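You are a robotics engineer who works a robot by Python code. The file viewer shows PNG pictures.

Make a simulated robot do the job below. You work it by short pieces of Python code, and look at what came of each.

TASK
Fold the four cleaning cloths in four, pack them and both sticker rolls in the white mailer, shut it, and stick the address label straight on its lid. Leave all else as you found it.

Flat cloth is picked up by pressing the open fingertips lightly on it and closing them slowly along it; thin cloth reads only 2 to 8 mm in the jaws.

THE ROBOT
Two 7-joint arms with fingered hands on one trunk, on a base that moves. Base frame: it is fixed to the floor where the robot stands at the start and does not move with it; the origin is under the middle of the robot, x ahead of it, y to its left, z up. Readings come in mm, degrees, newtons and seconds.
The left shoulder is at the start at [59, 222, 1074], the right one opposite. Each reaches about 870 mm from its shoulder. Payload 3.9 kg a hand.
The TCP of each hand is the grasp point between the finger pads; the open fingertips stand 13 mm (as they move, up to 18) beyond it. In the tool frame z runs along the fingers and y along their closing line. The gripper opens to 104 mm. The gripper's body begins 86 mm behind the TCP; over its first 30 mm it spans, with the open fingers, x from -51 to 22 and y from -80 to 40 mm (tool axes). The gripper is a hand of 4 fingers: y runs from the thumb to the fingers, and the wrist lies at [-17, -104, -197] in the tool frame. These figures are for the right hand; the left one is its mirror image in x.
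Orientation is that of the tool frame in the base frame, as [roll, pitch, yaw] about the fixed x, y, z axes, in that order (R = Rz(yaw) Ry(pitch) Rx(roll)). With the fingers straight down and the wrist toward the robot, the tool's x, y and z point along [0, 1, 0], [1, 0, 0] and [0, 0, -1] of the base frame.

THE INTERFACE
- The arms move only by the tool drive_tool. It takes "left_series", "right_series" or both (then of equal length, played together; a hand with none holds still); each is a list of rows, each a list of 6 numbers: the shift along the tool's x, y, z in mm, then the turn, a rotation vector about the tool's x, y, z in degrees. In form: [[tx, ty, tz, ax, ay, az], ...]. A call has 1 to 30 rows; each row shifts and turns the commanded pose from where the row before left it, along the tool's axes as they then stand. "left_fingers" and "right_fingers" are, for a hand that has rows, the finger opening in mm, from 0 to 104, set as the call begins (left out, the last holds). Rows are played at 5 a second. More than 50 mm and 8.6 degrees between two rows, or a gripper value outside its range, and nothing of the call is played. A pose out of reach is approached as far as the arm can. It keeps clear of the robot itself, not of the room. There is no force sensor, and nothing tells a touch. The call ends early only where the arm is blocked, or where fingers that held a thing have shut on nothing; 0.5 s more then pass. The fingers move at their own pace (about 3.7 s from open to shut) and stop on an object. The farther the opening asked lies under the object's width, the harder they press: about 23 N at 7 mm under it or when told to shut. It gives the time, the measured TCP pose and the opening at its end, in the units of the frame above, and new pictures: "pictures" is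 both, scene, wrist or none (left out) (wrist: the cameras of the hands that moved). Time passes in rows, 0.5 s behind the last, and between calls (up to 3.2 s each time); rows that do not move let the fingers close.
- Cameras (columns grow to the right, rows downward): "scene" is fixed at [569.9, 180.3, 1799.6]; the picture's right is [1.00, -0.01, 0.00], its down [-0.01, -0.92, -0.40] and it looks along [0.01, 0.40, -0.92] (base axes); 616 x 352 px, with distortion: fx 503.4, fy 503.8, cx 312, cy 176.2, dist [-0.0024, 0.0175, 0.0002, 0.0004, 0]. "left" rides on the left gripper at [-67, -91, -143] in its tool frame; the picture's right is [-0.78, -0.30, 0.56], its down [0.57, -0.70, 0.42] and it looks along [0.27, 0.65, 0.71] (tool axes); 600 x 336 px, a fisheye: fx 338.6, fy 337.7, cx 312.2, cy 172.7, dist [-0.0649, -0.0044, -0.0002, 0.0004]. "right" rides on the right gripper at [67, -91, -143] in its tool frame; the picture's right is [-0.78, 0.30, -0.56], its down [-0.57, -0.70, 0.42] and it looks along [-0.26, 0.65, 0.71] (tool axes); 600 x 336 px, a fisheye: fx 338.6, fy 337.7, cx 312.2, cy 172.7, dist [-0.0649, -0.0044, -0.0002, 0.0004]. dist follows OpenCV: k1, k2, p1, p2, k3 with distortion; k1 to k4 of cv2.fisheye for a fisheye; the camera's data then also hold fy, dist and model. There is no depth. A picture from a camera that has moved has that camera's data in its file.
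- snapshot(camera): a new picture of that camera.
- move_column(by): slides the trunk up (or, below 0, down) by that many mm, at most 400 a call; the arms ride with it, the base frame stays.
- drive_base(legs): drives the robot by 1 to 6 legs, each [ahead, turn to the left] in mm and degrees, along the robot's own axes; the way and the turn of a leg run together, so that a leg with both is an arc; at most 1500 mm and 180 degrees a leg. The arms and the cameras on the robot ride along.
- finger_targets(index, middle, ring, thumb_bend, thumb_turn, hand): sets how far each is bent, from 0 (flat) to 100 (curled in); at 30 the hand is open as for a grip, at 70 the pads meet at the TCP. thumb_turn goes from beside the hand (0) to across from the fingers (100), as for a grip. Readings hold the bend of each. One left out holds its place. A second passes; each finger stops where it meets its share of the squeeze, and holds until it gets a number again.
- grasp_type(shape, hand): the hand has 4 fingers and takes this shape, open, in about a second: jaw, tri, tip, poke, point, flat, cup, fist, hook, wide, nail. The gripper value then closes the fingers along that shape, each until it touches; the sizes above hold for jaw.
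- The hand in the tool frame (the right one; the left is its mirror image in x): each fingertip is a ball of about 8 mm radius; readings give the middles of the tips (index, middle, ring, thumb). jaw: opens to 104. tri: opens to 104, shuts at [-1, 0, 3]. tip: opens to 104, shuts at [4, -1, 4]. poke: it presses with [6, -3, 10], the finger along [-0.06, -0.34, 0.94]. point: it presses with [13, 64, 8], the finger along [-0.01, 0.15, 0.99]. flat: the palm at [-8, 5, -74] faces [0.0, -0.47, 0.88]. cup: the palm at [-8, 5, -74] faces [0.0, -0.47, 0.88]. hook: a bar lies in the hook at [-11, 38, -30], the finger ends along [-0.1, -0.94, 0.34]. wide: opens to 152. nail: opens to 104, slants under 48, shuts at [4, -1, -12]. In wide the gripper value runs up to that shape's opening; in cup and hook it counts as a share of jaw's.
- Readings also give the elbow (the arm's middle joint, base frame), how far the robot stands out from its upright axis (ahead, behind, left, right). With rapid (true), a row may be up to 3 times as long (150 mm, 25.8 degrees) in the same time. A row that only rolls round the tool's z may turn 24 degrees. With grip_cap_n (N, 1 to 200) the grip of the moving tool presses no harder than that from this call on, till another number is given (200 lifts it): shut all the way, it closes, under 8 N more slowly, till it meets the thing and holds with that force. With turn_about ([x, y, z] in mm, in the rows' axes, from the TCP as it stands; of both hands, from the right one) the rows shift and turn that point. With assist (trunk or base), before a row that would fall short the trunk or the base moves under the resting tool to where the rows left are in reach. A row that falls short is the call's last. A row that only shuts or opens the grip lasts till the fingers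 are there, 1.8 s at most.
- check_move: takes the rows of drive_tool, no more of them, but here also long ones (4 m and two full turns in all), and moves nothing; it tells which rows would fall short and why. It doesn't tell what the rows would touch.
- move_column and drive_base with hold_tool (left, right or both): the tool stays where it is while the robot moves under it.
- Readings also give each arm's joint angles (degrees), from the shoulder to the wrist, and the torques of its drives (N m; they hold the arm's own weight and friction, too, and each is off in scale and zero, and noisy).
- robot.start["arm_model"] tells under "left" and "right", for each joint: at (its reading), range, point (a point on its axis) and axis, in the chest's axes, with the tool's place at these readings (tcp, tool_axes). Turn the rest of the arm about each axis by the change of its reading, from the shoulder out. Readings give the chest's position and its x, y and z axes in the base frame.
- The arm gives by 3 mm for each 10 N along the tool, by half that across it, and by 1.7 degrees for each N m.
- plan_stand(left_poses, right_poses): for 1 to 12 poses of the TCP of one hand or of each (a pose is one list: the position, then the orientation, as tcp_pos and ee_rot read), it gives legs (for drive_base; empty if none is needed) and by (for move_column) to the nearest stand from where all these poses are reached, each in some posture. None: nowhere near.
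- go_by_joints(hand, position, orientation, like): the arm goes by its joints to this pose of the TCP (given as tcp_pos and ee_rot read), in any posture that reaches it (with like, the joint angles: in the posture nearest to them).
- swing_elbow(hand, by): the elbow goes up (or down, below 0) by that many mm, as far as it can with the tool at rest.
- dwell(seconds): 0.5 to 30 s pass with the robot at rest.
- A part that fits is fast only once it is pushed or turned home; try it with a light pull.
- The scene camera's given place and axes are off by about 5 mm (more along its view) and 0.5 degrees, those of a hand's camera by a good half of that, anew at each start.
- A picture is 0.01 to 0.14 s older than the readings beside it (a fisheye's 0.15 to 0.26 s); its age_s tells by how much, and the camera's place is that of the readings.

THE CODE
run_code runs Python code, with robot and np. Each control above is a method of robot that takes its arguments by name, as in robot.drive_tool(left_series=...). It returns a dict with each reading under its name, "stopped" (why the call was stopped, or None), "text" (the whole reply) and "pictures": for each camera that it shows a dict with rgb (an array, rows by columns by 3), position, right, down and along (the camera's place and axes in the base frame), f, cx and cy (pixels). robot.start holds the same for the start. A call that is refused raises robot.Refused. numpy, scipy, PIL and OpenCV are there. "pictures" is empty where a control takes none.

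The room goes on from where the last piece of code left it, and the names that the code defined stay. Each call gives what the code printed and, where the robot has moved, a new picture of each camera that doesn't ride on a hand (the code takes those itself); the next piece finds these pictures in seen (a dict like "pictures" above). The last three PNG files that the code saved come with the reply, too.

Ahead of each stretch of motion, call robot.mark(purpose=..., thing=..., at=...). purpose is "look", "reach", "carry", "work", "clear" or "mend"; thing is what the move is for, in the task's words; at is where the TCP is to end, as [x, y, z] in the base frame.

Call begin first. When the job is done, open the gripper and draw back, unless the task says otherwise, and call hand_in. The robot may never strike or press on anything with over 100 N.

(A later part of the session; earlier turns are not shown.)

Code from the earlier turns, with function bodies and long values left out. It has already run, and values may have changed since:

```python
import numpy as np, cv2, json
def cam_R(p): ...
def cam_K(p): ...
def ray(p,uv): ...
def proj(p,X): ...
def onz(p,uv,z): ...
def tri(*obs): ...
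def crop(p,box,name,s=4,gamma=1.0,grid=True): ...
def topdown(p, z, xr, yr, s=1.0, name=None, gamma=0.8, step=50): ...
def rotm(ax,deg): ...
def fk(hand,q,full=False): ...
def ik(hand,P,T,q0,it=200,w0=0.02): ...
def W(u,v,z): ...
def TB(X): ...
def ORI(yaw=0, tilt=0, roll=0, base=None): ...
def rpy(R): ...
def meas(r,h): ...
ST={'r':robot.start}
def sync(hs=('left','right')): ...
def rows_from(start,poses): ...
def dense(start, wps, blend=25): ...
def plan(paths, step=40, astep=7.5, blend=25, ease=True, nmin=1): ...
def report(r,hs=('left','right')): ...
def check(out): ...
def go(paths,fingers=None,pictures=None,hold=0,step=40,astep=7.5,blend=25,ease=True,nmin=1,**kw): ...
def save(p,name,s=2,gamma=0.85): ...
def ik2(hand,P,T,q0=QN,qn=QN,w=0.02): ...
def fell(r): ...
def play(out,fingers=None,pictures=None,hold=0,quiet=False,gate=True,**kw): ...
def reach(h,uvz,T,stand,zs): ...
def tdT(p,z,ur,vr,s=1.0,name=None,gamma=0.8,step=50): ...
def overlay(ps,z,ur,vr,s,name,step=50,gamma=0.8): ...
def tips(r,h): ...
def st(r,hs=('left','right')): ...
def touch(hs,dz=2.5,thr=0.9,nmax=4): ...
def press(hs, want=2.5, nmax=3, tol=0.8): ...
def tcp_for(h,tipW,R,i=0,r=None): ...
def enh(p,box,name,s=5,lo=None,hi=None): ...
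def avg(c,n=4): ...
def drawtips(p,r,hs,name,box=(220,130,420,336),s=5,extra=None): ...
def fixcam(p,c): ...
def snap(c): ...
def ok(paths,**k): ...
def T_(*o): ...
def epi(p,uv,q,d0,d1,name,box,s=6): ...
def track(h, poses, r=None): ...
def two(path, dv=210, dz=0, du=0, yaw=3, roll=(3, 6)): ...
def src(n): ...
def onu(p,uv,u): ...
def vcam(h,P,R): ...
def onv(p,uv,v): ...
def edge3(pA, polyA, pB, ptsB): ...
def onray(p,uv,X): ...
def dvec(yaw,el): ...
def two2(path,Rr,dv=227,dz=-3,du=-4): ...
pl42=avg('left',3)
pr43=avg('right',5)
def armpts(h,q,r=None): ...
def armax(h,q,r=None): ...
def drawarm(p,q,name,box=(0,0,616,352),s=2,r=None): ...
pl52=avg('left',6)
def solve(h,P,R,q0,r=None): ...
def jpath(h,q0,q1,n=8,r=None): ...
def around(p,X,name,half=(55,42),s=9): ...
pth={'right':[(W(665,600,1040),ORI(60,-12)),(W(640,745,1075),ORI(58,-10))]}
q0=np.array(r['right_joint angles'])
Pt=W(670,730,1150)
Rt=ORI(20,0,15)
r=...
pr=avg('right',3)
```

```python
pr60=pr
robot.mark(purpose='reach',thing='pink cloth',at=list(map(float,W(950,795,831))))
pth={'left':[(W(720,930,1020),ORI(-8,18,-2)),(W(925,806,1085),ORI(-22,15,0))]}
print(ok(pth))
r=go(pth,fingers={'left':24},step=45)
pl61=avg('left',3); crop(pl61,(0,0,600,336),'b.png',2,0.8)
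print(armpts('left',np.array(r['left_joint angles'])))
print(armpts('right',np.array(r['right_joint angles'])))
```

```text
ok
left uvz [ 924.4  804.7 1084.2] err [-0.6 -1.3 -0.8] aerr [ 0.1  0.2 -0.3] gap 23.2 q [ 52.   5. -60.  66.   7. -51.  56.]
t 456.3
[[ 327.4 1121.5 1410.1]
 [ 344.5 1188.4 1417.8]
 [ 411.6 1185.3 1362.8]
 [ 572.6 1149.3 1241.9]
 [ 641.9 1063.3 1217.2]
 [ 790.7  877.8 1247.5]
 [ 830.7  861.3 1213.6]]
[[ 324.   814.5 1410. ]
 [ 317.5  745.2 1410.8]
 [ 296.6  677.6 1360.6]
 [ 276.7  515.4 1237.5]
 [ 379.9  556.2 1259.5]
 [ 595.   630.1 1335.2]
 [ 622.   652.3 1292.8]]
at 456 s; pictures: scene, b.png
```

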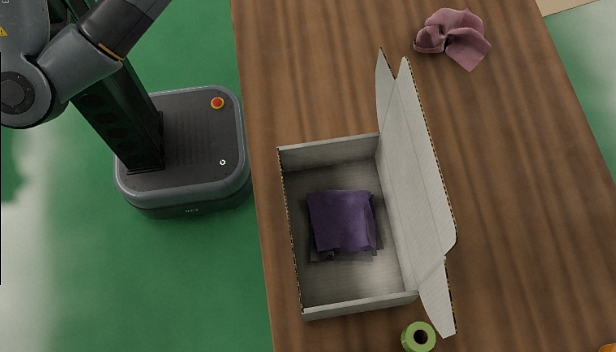

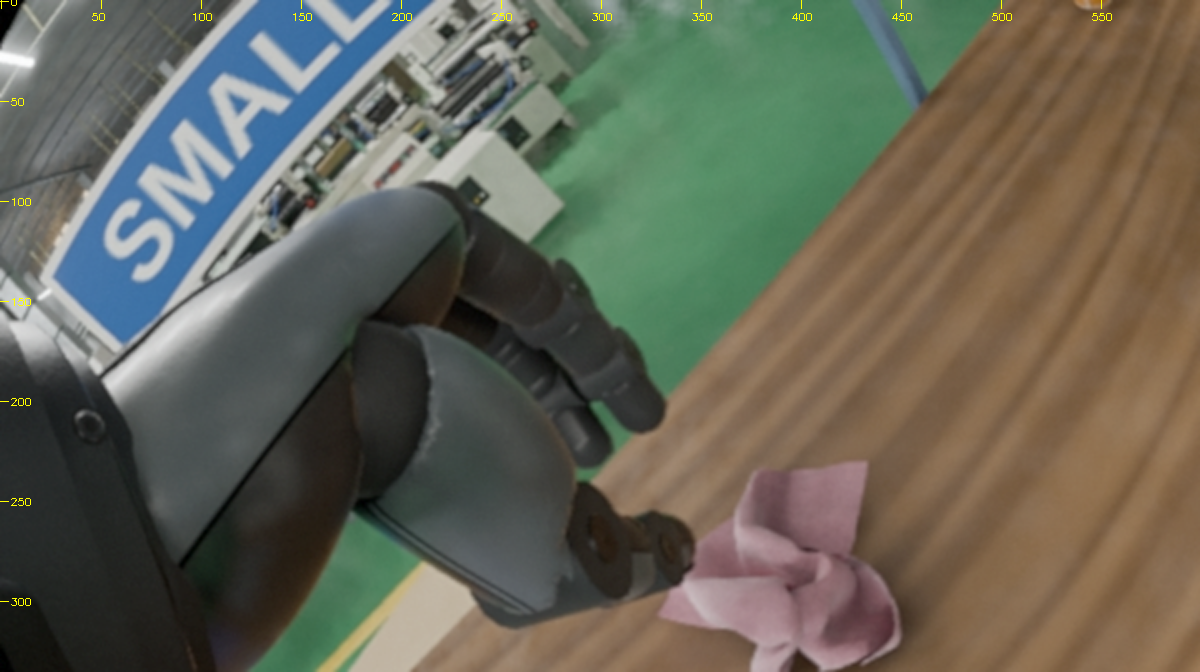

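```python
r=robot.move_column(by=-190); ST['r']=r; sync(); print(r['stopped']); report(r,['left','right'])
pl62=avg('left',4); crop(pl62,(0,0,600,336),'a.png',2,0.8)
around(pl62,W(955,800,835),'b.png',(80,60),7)
pr62=avg('right',4); crop(pr62,(0,0,600,336),'c.png',2,0.8)
```

```text
None
left uvz [924.2 804.5 895.3] err [0. 0. 0.] aerr [0. 0. 0.] gap 23.2 q [ 52.   5. -60.  66.   7. -52.  56.]
right uvz [670.2 729.8 960.7] err [0. 0. 0.] aerr [0. 0. 0.] gap 23.5 q [-16.  52.   5. 143.  60. -71.  20.]
t 459.1
b.png [351. 252.] [ 783.2  790.4 1010.9]
at 459 s; pictures: scene, a.png, b.png, c.png
```

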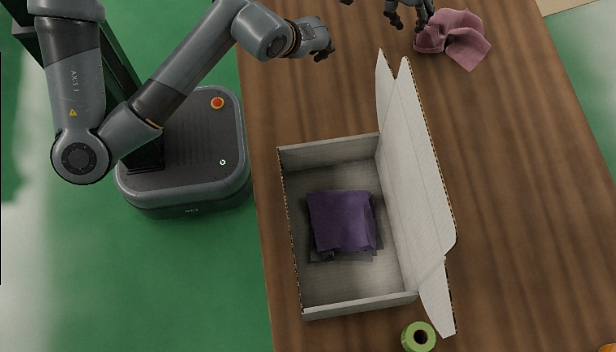

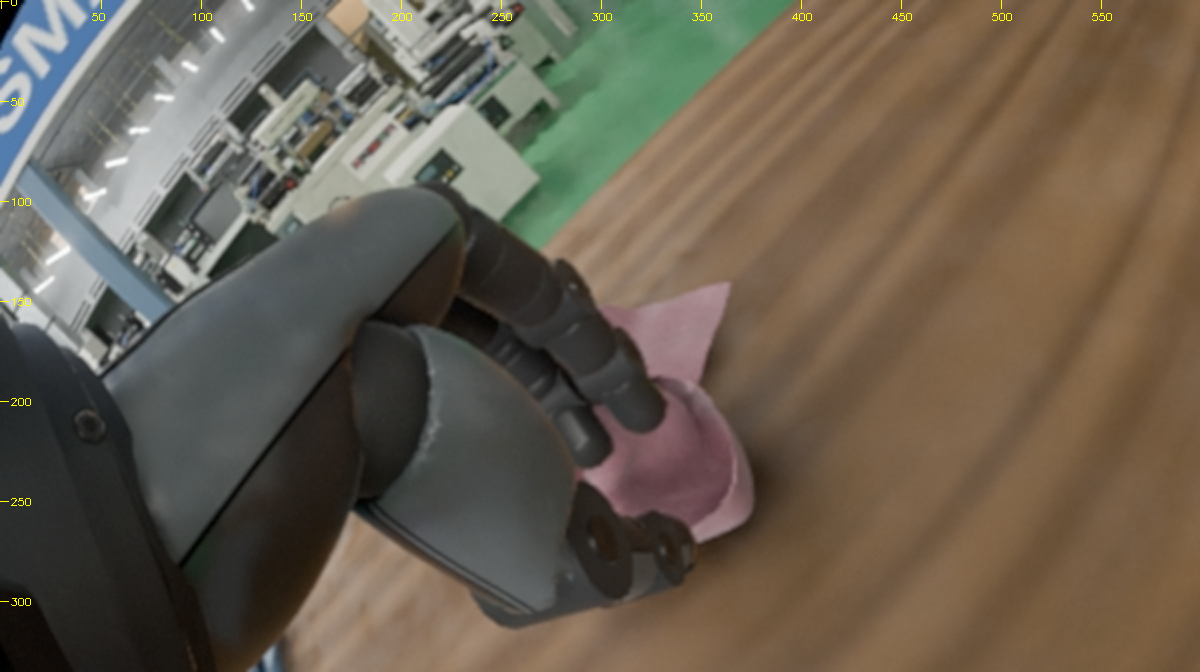

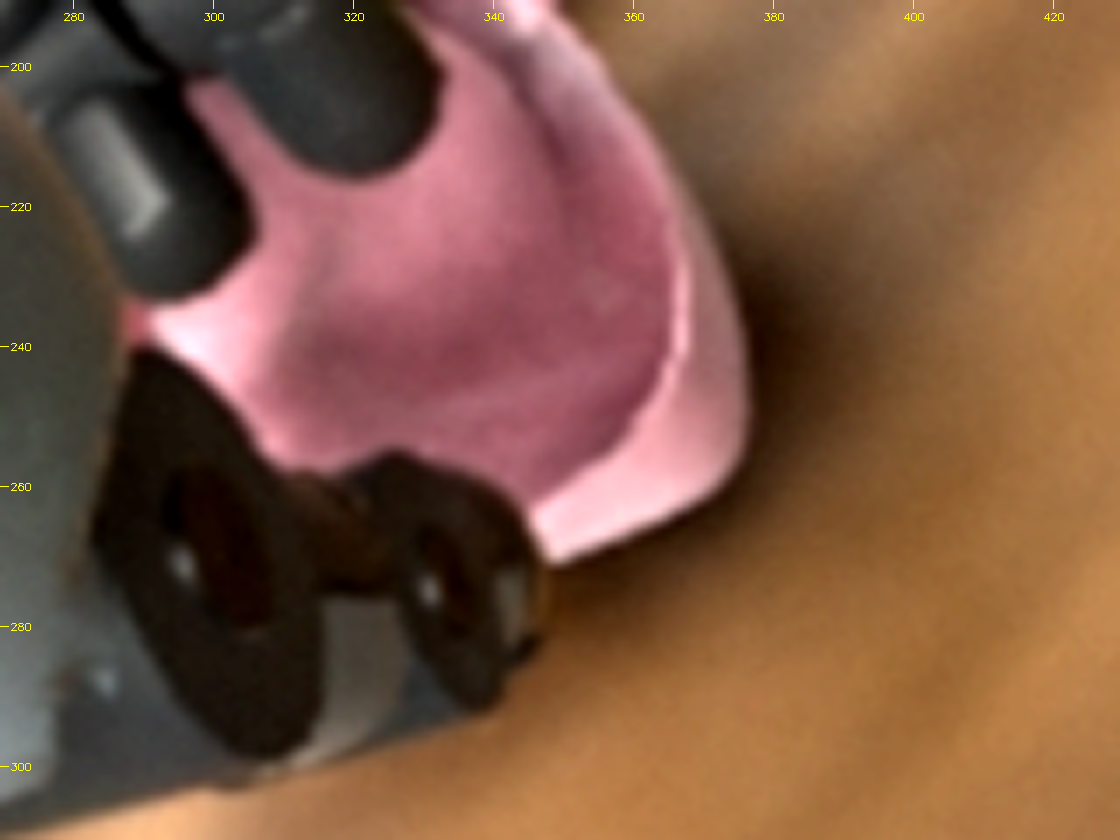

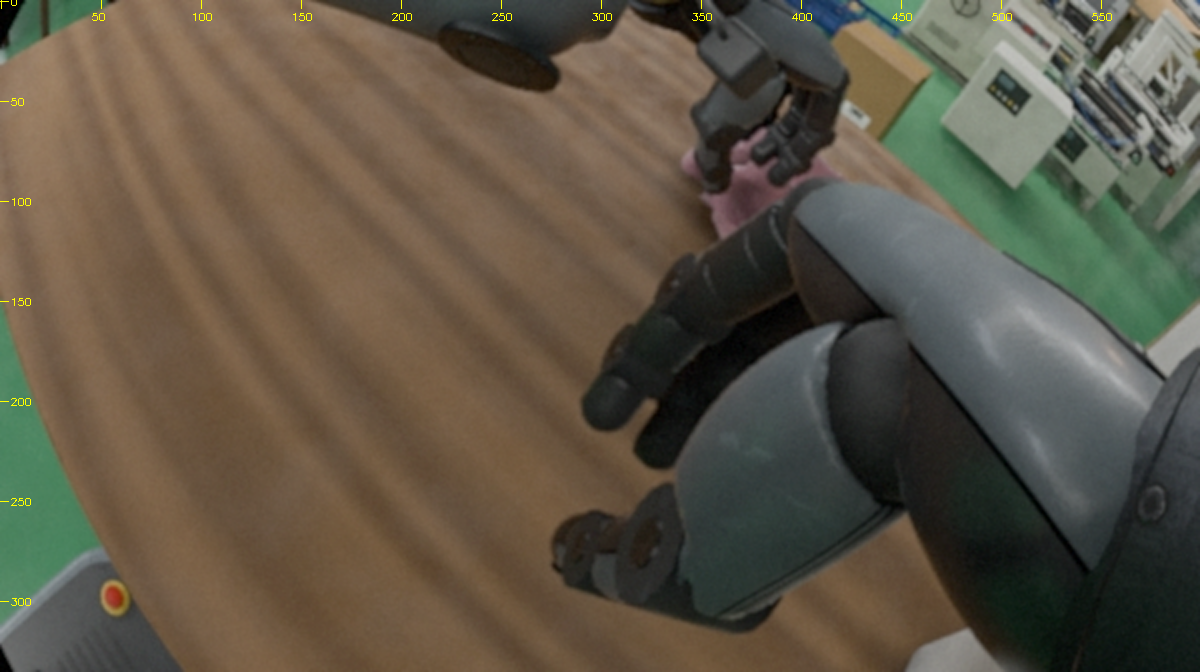

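```python
enh(pl61,(360,256,470,336),'a.png',10)
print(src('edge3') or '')
pts=[(346,263),(352,258),(358,254),(363,246),(366,238),(367,228),(365,218),(360,207),(352,197)]
for z in (836,840,844):
    print(z,[tuple(TB(onz(pl62,p,z))[:2].round()) for p in pts])
for z in (822,826): print(z,[tuple(TB(onz(pl62,p,z))[:2].round()) for p in [(349,270),(360,266),(372,259),(376,250),(375,238)]])
```

```text
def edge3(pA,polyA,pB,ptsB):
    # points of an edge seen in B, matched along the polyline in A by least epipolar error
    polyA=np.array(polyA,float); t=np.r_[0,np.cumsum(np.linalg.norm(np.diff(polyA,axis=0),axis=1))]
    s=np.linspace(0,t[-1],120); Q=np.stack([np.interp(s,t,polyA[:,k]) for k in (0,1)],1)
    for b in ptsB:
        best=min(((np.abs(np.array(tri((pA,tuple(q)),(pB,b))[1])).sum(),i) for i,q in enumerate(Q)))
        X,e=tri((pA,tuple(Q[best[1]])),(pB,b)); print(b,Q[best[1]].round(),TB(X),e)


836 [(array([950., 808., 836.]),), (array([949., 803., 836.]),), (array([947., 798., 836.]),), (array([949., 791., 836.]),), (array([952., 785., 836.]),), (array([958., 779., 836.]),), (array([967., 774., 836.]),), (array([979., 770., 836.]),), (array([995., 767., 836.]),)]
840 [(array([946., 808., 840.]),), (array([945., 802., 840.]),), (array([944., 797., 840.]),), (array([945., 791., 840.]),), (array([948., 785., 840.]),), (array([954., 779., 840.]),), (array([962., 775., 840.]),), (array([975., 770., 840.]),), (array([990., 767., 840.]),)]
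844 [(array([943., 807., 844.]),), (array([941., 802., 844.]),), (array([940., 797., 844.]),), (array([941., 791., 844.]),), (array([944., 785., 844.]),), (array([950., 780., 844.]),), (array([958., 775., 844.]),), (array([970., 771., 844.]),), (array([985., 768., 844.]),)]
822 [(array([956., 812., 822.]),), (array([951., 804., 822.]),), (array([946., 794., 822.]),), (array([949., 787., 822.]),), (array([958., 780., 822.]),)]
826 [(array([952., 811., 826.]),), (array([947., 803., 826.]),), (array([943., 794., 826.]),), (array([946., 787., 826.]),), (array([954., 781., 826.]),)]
at 459 s; pictures: a.png
```

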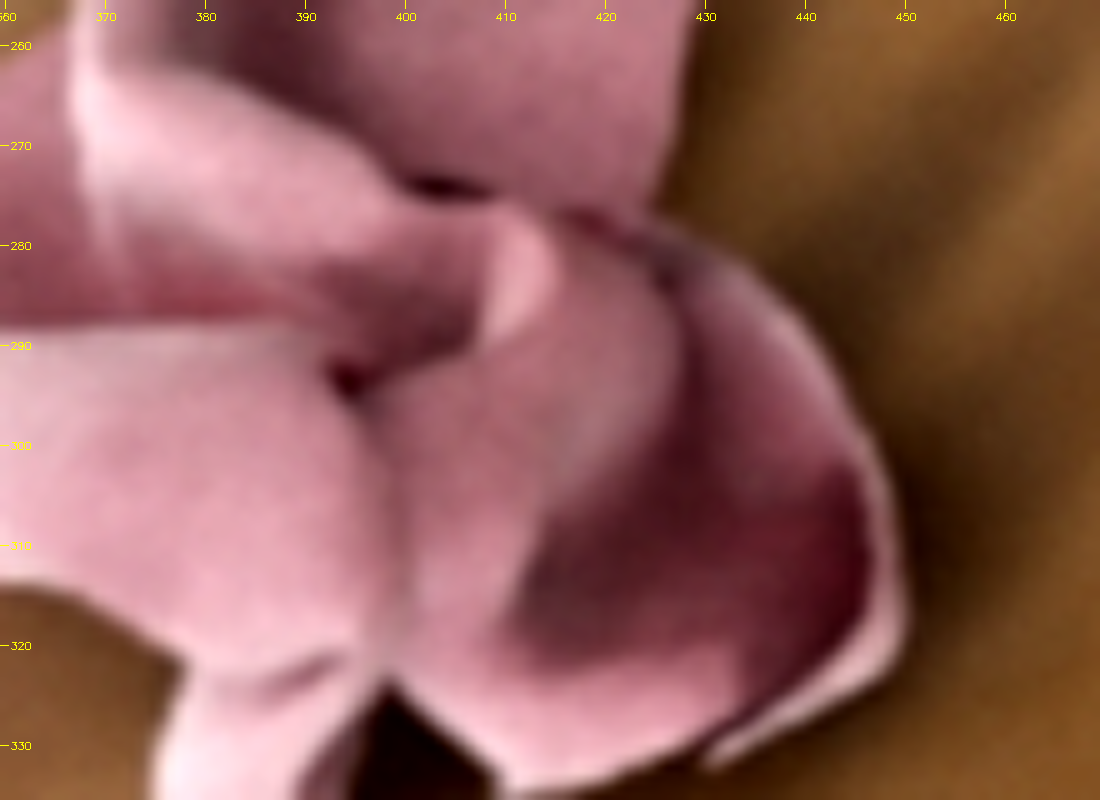

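```python
polyA=[(429.5,332),(437,326),(445,319),(446.3,310),(445,301),(440,291),(432,283)]
edge3(pl61,polyA,pl62,pts)
print('with pl42'); edge3(pl42,[(464,33),(472,31),(479,28.5),(482,25),(482,18),(479,9),(474,0)],pl62,pts)
print('end top',TB(tri((pl61,(430,331.5)),(pl42,(465,33)),(pl52,(442,49.5)))[0]))
print('end bottom',TB(tri((pl61,(430,332.5)),(pl42,(463,41)),(pl52,(443,57.5)))[0]))
print('fang',tri((pl42,(437.5,47)),(pl52,(430.3,65)))[1],TB(tri((pl42,(437.5,47)),(pl52,(430.3,65)))[0]))
print('lip',tri((pl61,(432,321.5)),(pl42,(463,33)))[1],TB(tri((pl61,(432,321.5)),(pl42,(463,33)))[0]))
print('R',TB(tri((pl61,(433,231)),(pl62,(365,141)),(pl52,(466.5,25)))[0]))
```

```text
(346, 263) [436. 327.] [945.8 807.6 840.6] [[0.0, 0.0], [0.0, -0.0]]
(352, 258) [440. 324.] [945.2 802.4 840. ] [[0.1, -0.0], [-0.1, 0.1]]
(358, 254) [443. 321.] [945.4 797.4 838.1] [[-0.0, 0.1], [0.0, -0.1]]
(363, 246) [446. 315.] [948.6 791.1 836.2] [[0.1, -0.0], [-0.1, 0.1]]
(366, 238) [446. 309.] [955.4 785.2 832.4] [[0.0, 0.0], [-0.0, 0.0]]
(367, 228) [445. 301.] [966.9 778.5 827. ] [[-0.0, 0.1], [0.0, -0.0]]
(365, 218) [440. 291.] [988.7 772.2 814.9] [[0.0, 0.0], [0.0, -0.0]]
(360, 207) [440. 291.] [975.4 771.7 839.5] [[1.0, -0.9], [-1.6, 1.5]]
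(352, 197) [437. 288.] [974.7 771.3 852.7] [[1.4, -1.3], [-2.1, 2.0]]
with pl42
(346, 263) [481.  16.] [914.9 804.4 872.8] [[-0.0, -0.0], [0.0, 0.0]]
(352, 258) [464.  33.] [957.5 803.2 827. ] [[-0.0, -0.0], [0.0, 0.0]]
(358, 254) [468.  32.] [956.8 797.9 825.9] [[-0.0, -0.0], [0.0, 0.0]]
(363, 246) [467.  32.] [969.9 791.  813.9] [[0.0, 0.0], [-0.0, -0.0]]
(366, 238) [464.  33.] [989.2 784.1 797.4] [[-0.0, -0.0], [0.0, 0.0]]
(367, 228) [481.  14.] [950.4 779.7 843.5] [[-0.0, -0.0], [0.1, 0.0]]
(365, 218) [479.   9.] [957.8 774.9 844.3] [[-0.0, -0.0], [0.1, 0.0]]
(360, 207) [475.   2.] [967.1 770.9 846.6] [[-0.0, -0.0], [0.0, 0.0]]
(352, 197) [474.   0.] [973.6 768.9 849.2] [[-1.8, -2.5], [3.3, 2.7]]
end top [945.6 809.4 837.1]
end bottom [951.6 811.7 822.9]
fang [[1.1, -1.3], [-0.7, 0.9]] [985.5 825.3 805.2]
lip [[1.7, 0.0], [-1.8, -0.6]] [958.8 805.7 828.6]
R [1061.5  706.2  811.9]
at 459 s; pictures: none, as the robot has not moved
```

```python
Rg=ORI(-10,13,0)
pth={'left':[(W(947,798,866),Rg),(W(949,798,846),Rg)]}
print(ok({'left':pth['left']+[(W(949,798,830),Rg)]}))
```

```text
ok
at 459 s; pictures: scene
```

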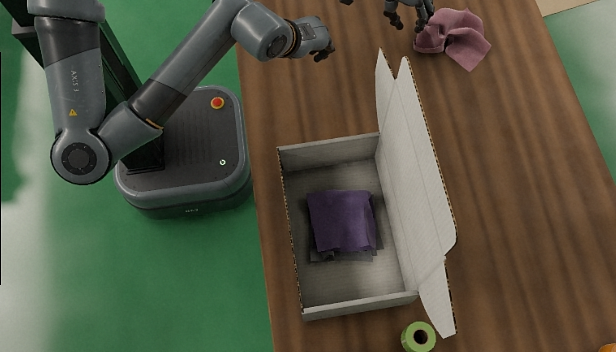

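```python
r=go(pth,fingers={'left':17},step=[22,14],astep=6)
pl63=avg('left',4); drawtips(pl63,r,['left'],'a.png',(270,160,410,280),7)
enh(pl63,(270,160,410,280),'b.png',7)
print(tips(r,'left'), r['chest position'])
```

```text
left uvz [949.5 798.2 845.3] err [ 0.5  0.2 -0.7] aerr [-0.3 -0.   0. ] gap 18.1 q [ 62.  -4. -72.  41.  10. -47.  76.]
t 460.5
[[964.6 786.7 845.3]
 [967.8 806.  844.3]
 [969.8 826.1 848.6]
 [934.4 801.7 838.1]] [110.1, 996.4, 1219.5]
at 461 s; pictures: scene, a.png, b.png
```

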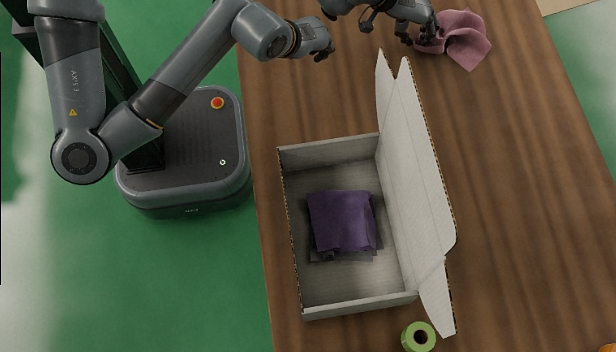

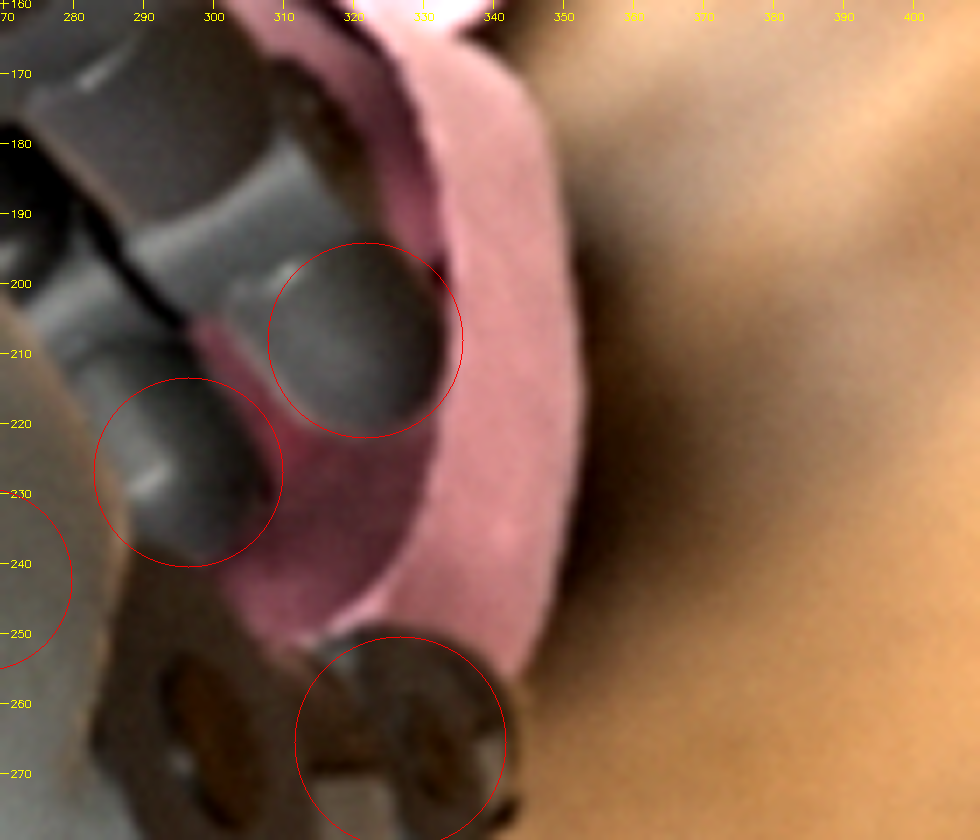

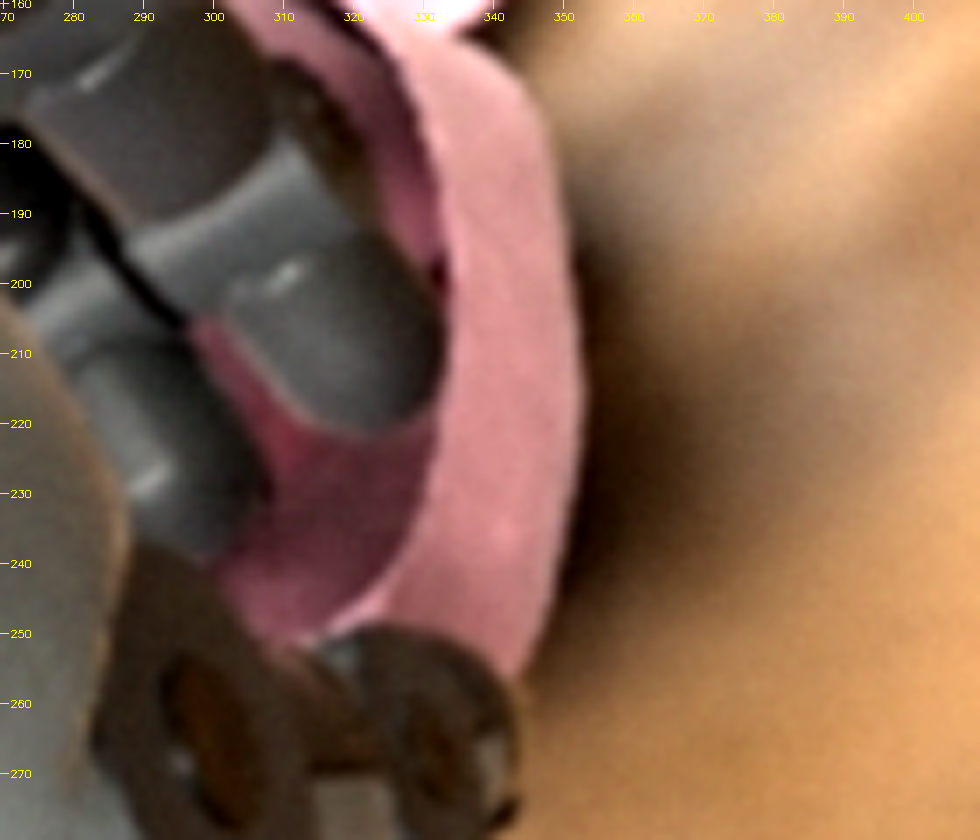

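```python
r=go({'left':[(W(949,798,831.5),Rg)]},step=8,nmin=2); st(r,['left'])
pl64=avg('left',3); enh(pl64,(270,160,410,280),'b.png',7)
```

```text
left uvz [948.3 797.9 834.6] err [-0.7 -0.1  3.1] aerr [-0.3 -0.  -0.1] gap 18.4 q [ 64.  -4. -79.  39.  14. -45.  80.]
t 461.6
left err [-0.7 -0.1  3.1] tipz [834.6 833.6 837.9 829.2] gap 18.4 tq [13.5, 0.04, 3.68, 2.46, -0.28, 0.09, -0.01] bend [64.0, 64.0, 64.0, 63.0, 100.0]
at 462 s; pictures: scene, b.png
```

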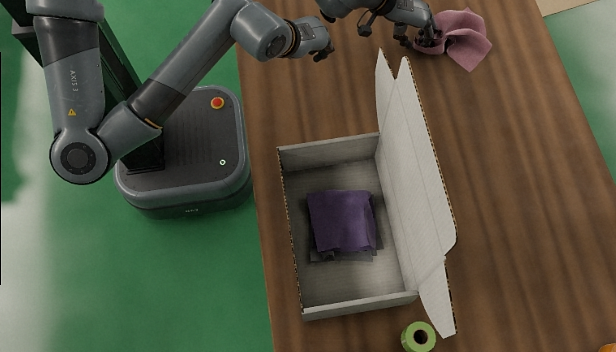

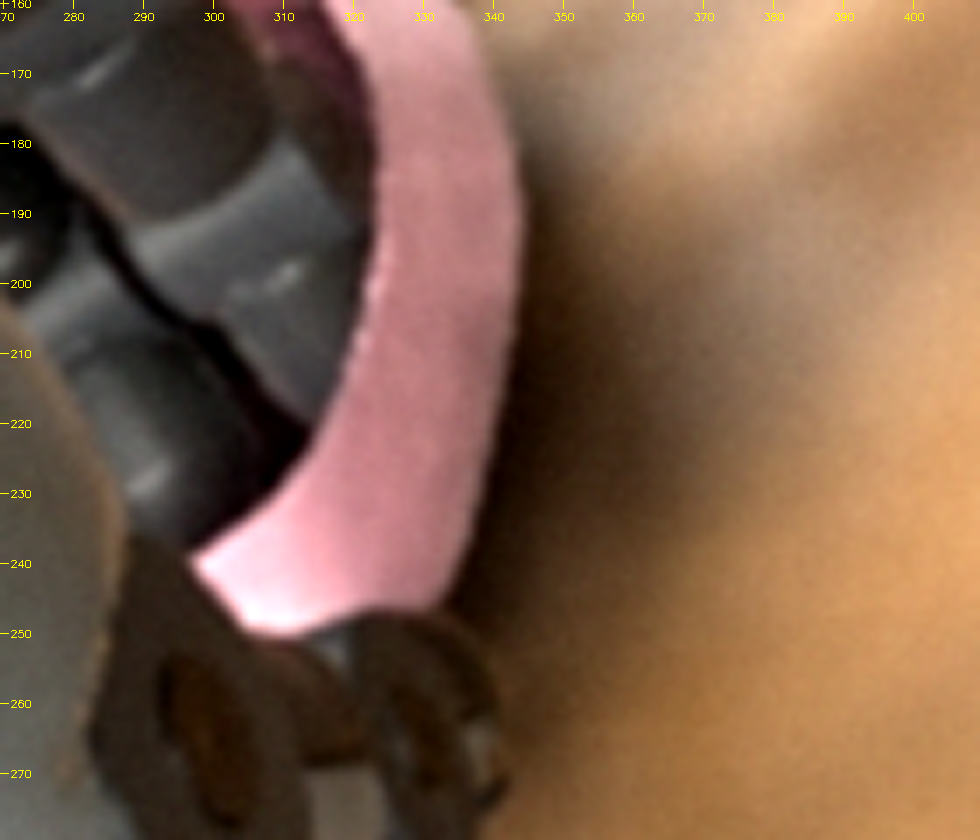

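```python
r=play({'left':[]},fingers={'left':0},hold=6); st(r,['left'])
pl65=avg('left',3); enh(pl65,(270,160,410,280),'b.png',7)
```

```text
left uvz [948.1 796.2 834.3] err [-0.9 -1.8  2.8] aerr [-0.5 -0.1 -0.1] gap 0.0 q [ 64.  -4. -79.  39.  14. -45.  80.]
t 464.1
left err [-0.9 -1.8  2.8] tipz [831.7 829.7 833.4 829.9] gap 0.0 tq [13.1, 1.01, 3.68, 1.17, -0.4, -0.36, -0.12] bend [70.0, 71.0, 72.0, 70.0, 100.0]
at 464 s; pictures: scene, b.png
```

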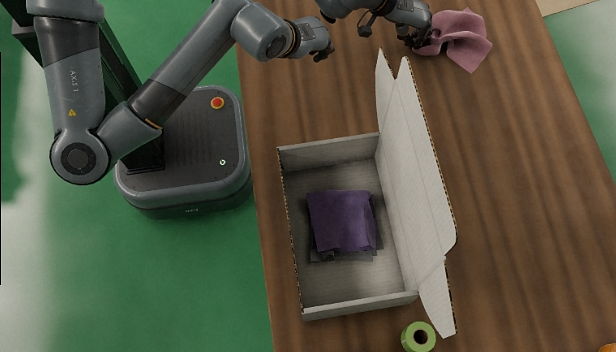

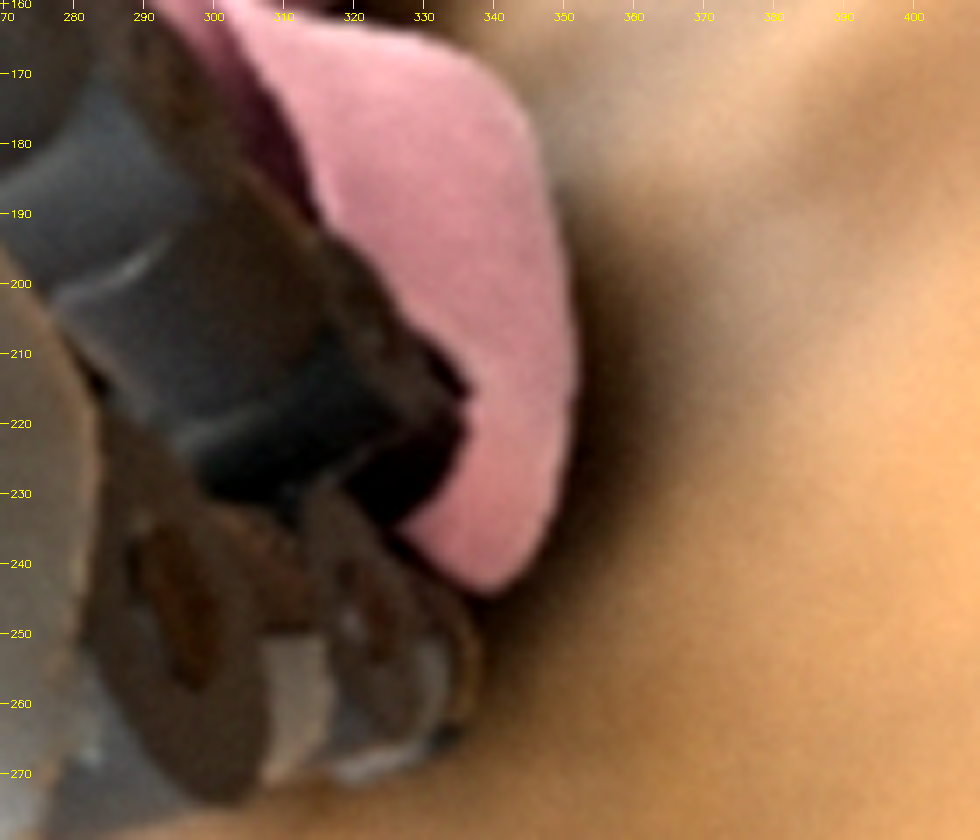

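```python
robot.mark(purpose='carry',thing='pink cloth',at=list(map(float,W(760,1000,1160))))
r=go({'left':[(W(946,802,875),Rg)]},step=16); st(r,['left'])
pl66=avg('left',3); enh(pl66,(270,130,430,300),'b.png',6)
ps66=avg('scene',3); enh(ps66,(390,0,505,85),'a.png',9)
```

```text
left uvz [946.1 802.1 874.7] err [ 0.1  0.1 -0.3] aerr [-0.  -0.1  0.1] gap 0.0 q [ 67.   3. -80.  52.  18. -52.  80.]
t 465.3
left err [ 0.1  0.1 -0.3] tipz [872.1 870.2 874.  870.4] gap 0.0 tq [17.39, 0.98, 6.03, 2.84, -1.14, 0.17, 0.0] bend [70.0, 71.0, 72.0, 70.0, 100.0]
at 465 s; pictures: scene, b.png, a.png
```

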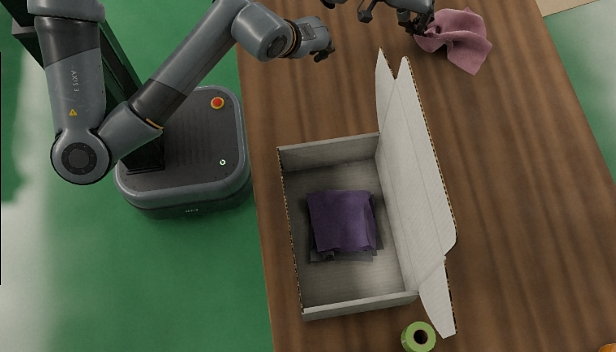

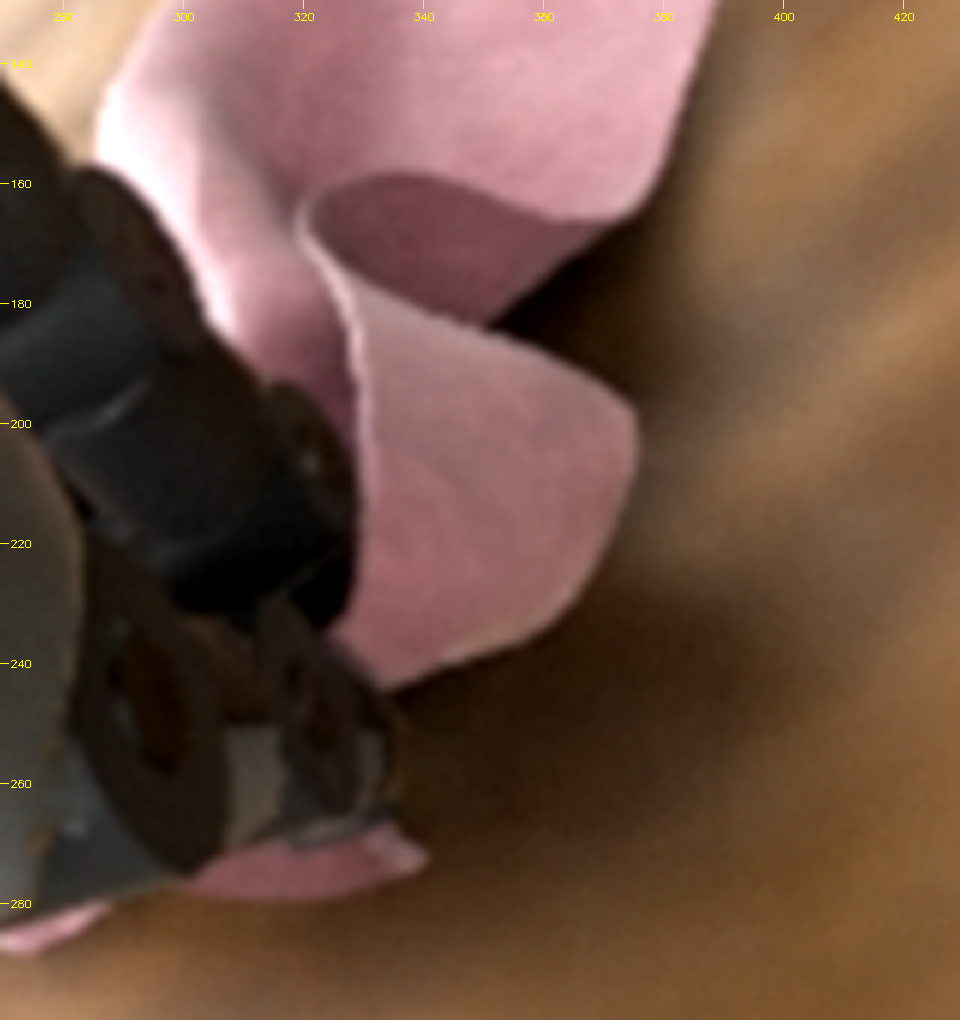

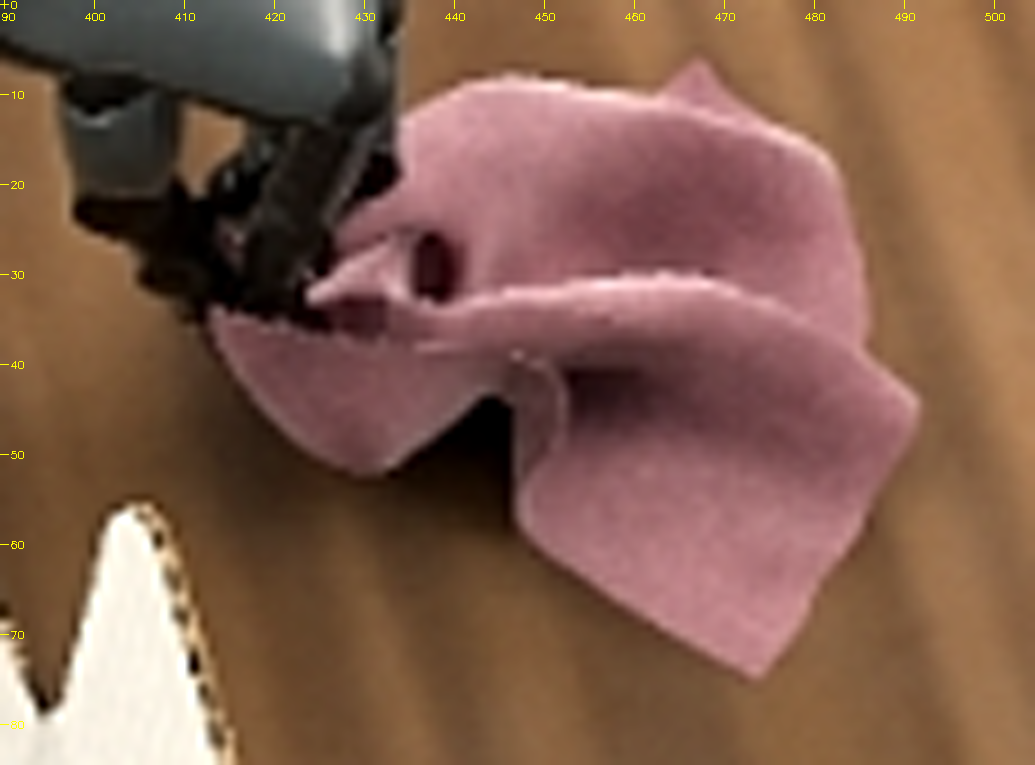

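```python
r=robot.move_column(by=190); ST['r']=r; sync(); print(r['stopped']); report(r,['left','right'])
pl67=avg('left',2); pr67=avg('right',2)
pth={'left':[(W(900,870,1150),ORI(-8,12,-2)),(W(760,1000,1160),ORI(0,8,-4))]}
print(ok(pth))
crop(pl67,(0,0,600,336),'a.png',2,0.8); crop(pr67,(0,0,600,336),'b.png',2,0.8)
```

```text
None
left uvz [ 946.   801.8 1063.3] err [0. 0. 0.] aerr [0. 0. 0.] gap 0.0 q [ 67.   3. -80.  52.  18. -52.  81.]
right uvz [ 670.4  729.5 1149. ] err [0. 0. 0.] aerr [0. 0. 0.] gap 23.5 q [-16.  52.   5. 143.  60. -71.  20.]
t 468.2
ok
at 469 s; pictures: scene, a.png, b.png
```

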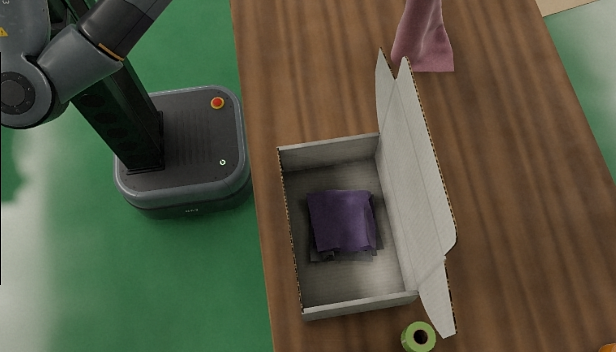

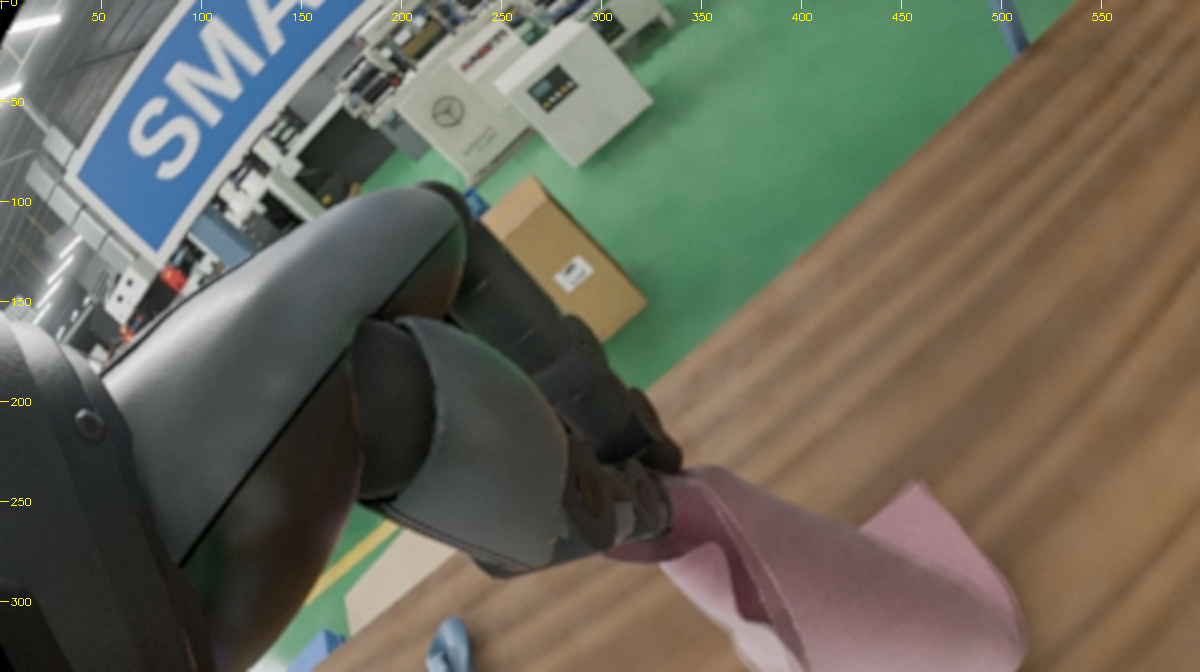

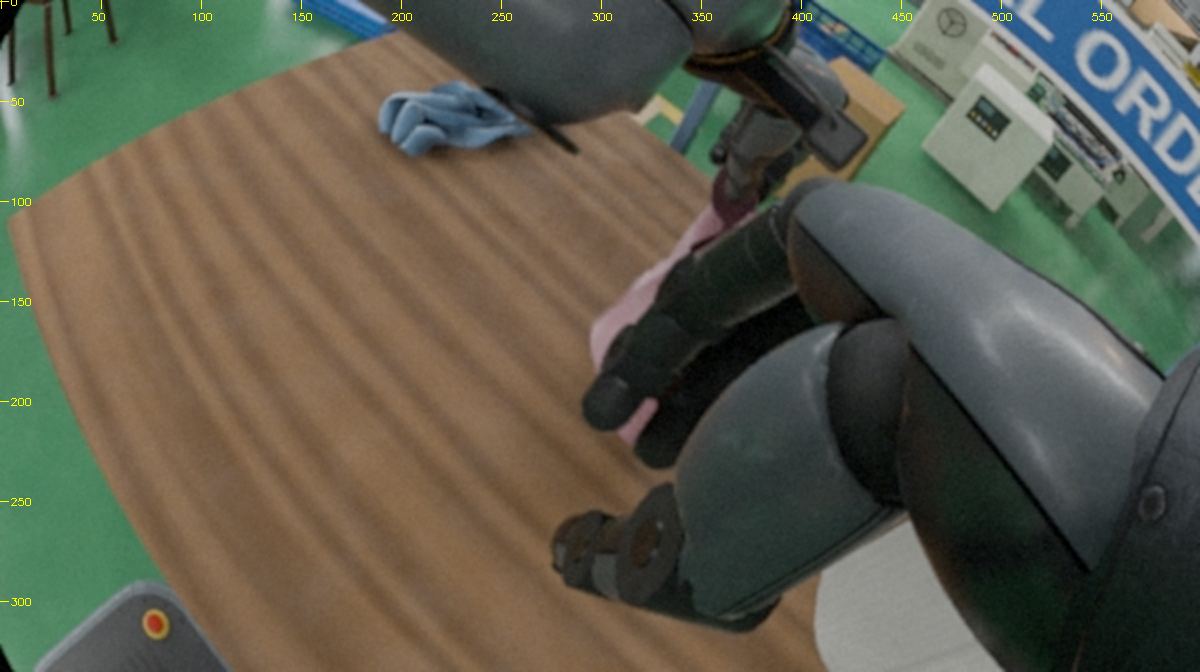

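```python
pth={'left':[(W(885,880,1150),ORI(-8,12,-2)),(W(760,1000,1160),ORI(0,8,-4))],
     'right':[(W(672,765,1060),ORI(18,0,42)),(W(675,800,950),ORI(15,0,72))]}
print(ok(pth))
r=go(pth,fingers={'right':28},step=26,astep=6.5,blend=50,hold=3)
pl68=avg('left',2); pr68=avg('right',2)
crop(pl68,(0,0,600,336),'a.png',2,0.8); crop(pr68,(0,0,600,336),'b.png',2,0.8)
```

```text
ok
left uvz [ 760.  1000.7 1161.2] err [-0.   0.7  1.2] aerr [ 0.1  0.1 -0.1] gap 0.0 q [ 47.  50. -67. 132.  17. -86.  88.]
right uvz [675.4 800.  950.2] err [ 0.4 -0.   0.2] aerr [-0.3 -0.1 -0.1] gap 27.1 q [ -8.  25.  -2.  88. 104. -67. -17.]
t 475.1
at 475 s; pictures: scene, a.png, b.png
```

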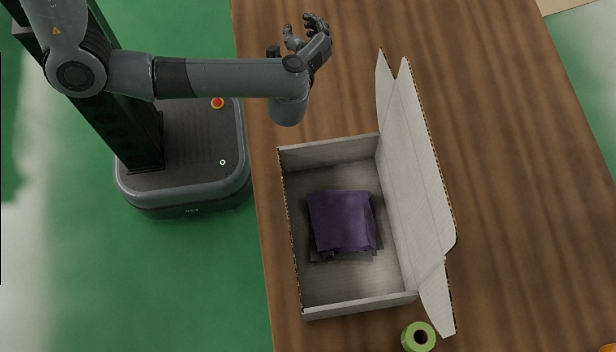

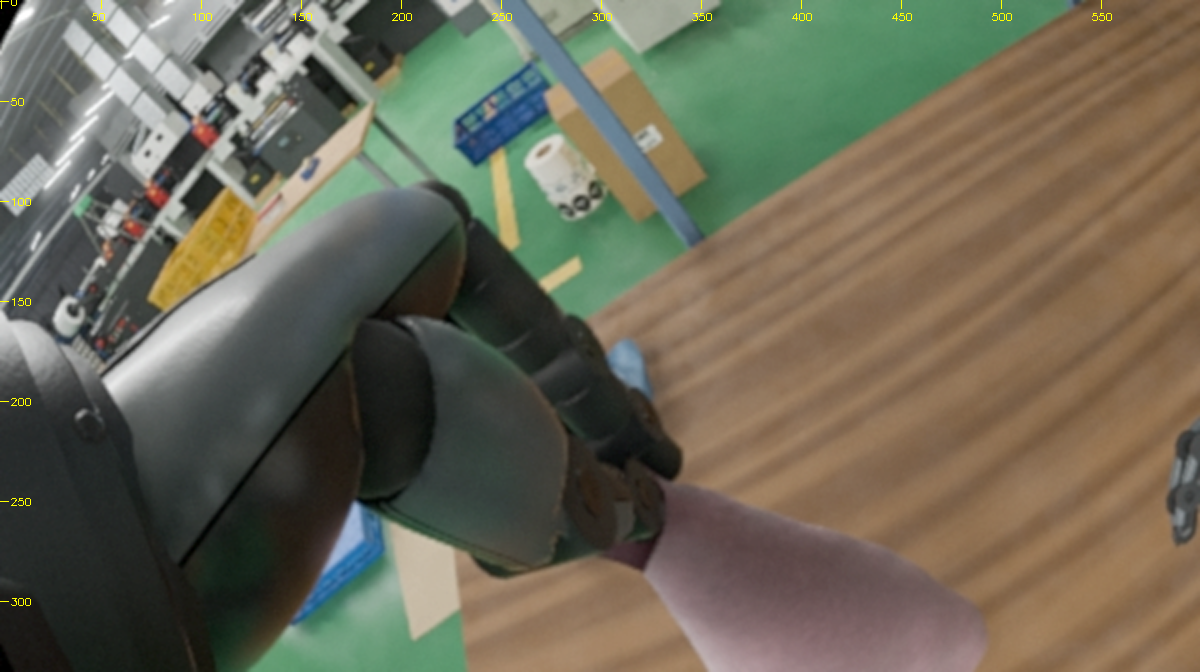

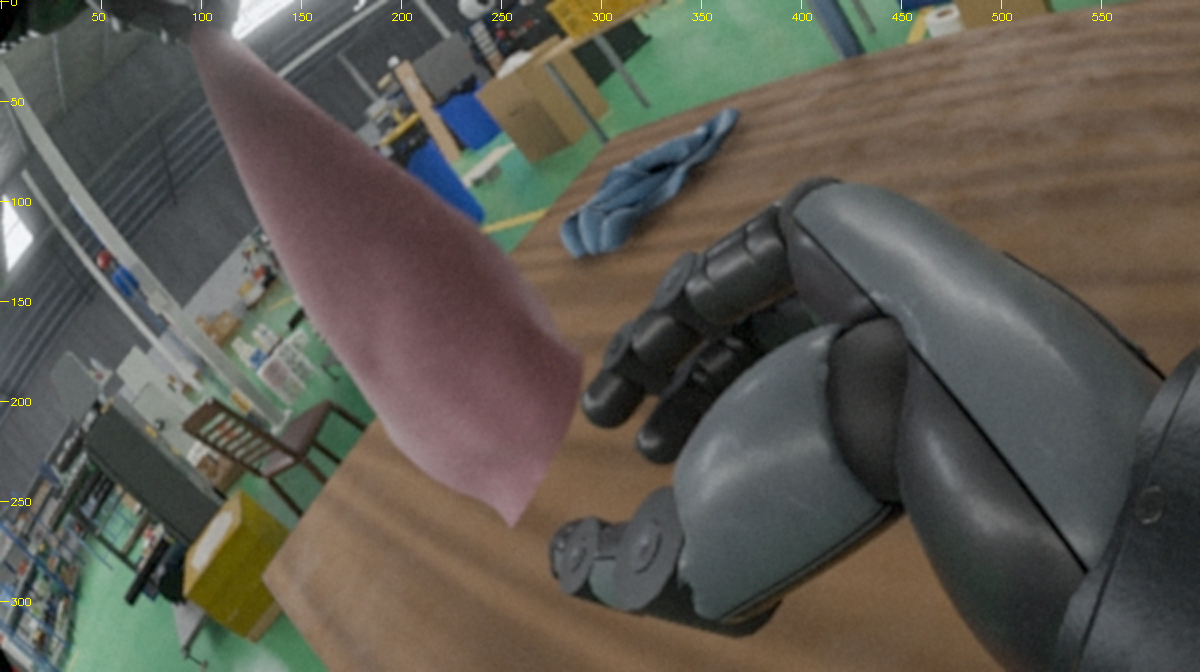

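```python
enh(pl67,(290,216,530,336),'a.png',5)
pl69=avg('left',4); enh(pl69,(290,216,530,336),'b.png',5)
pr69=avg('right',4); enh(pr69,(70,0,320,280),'c.png',4)
```

```text
at 479 s; pictures: a.png, b.png, c.png
```

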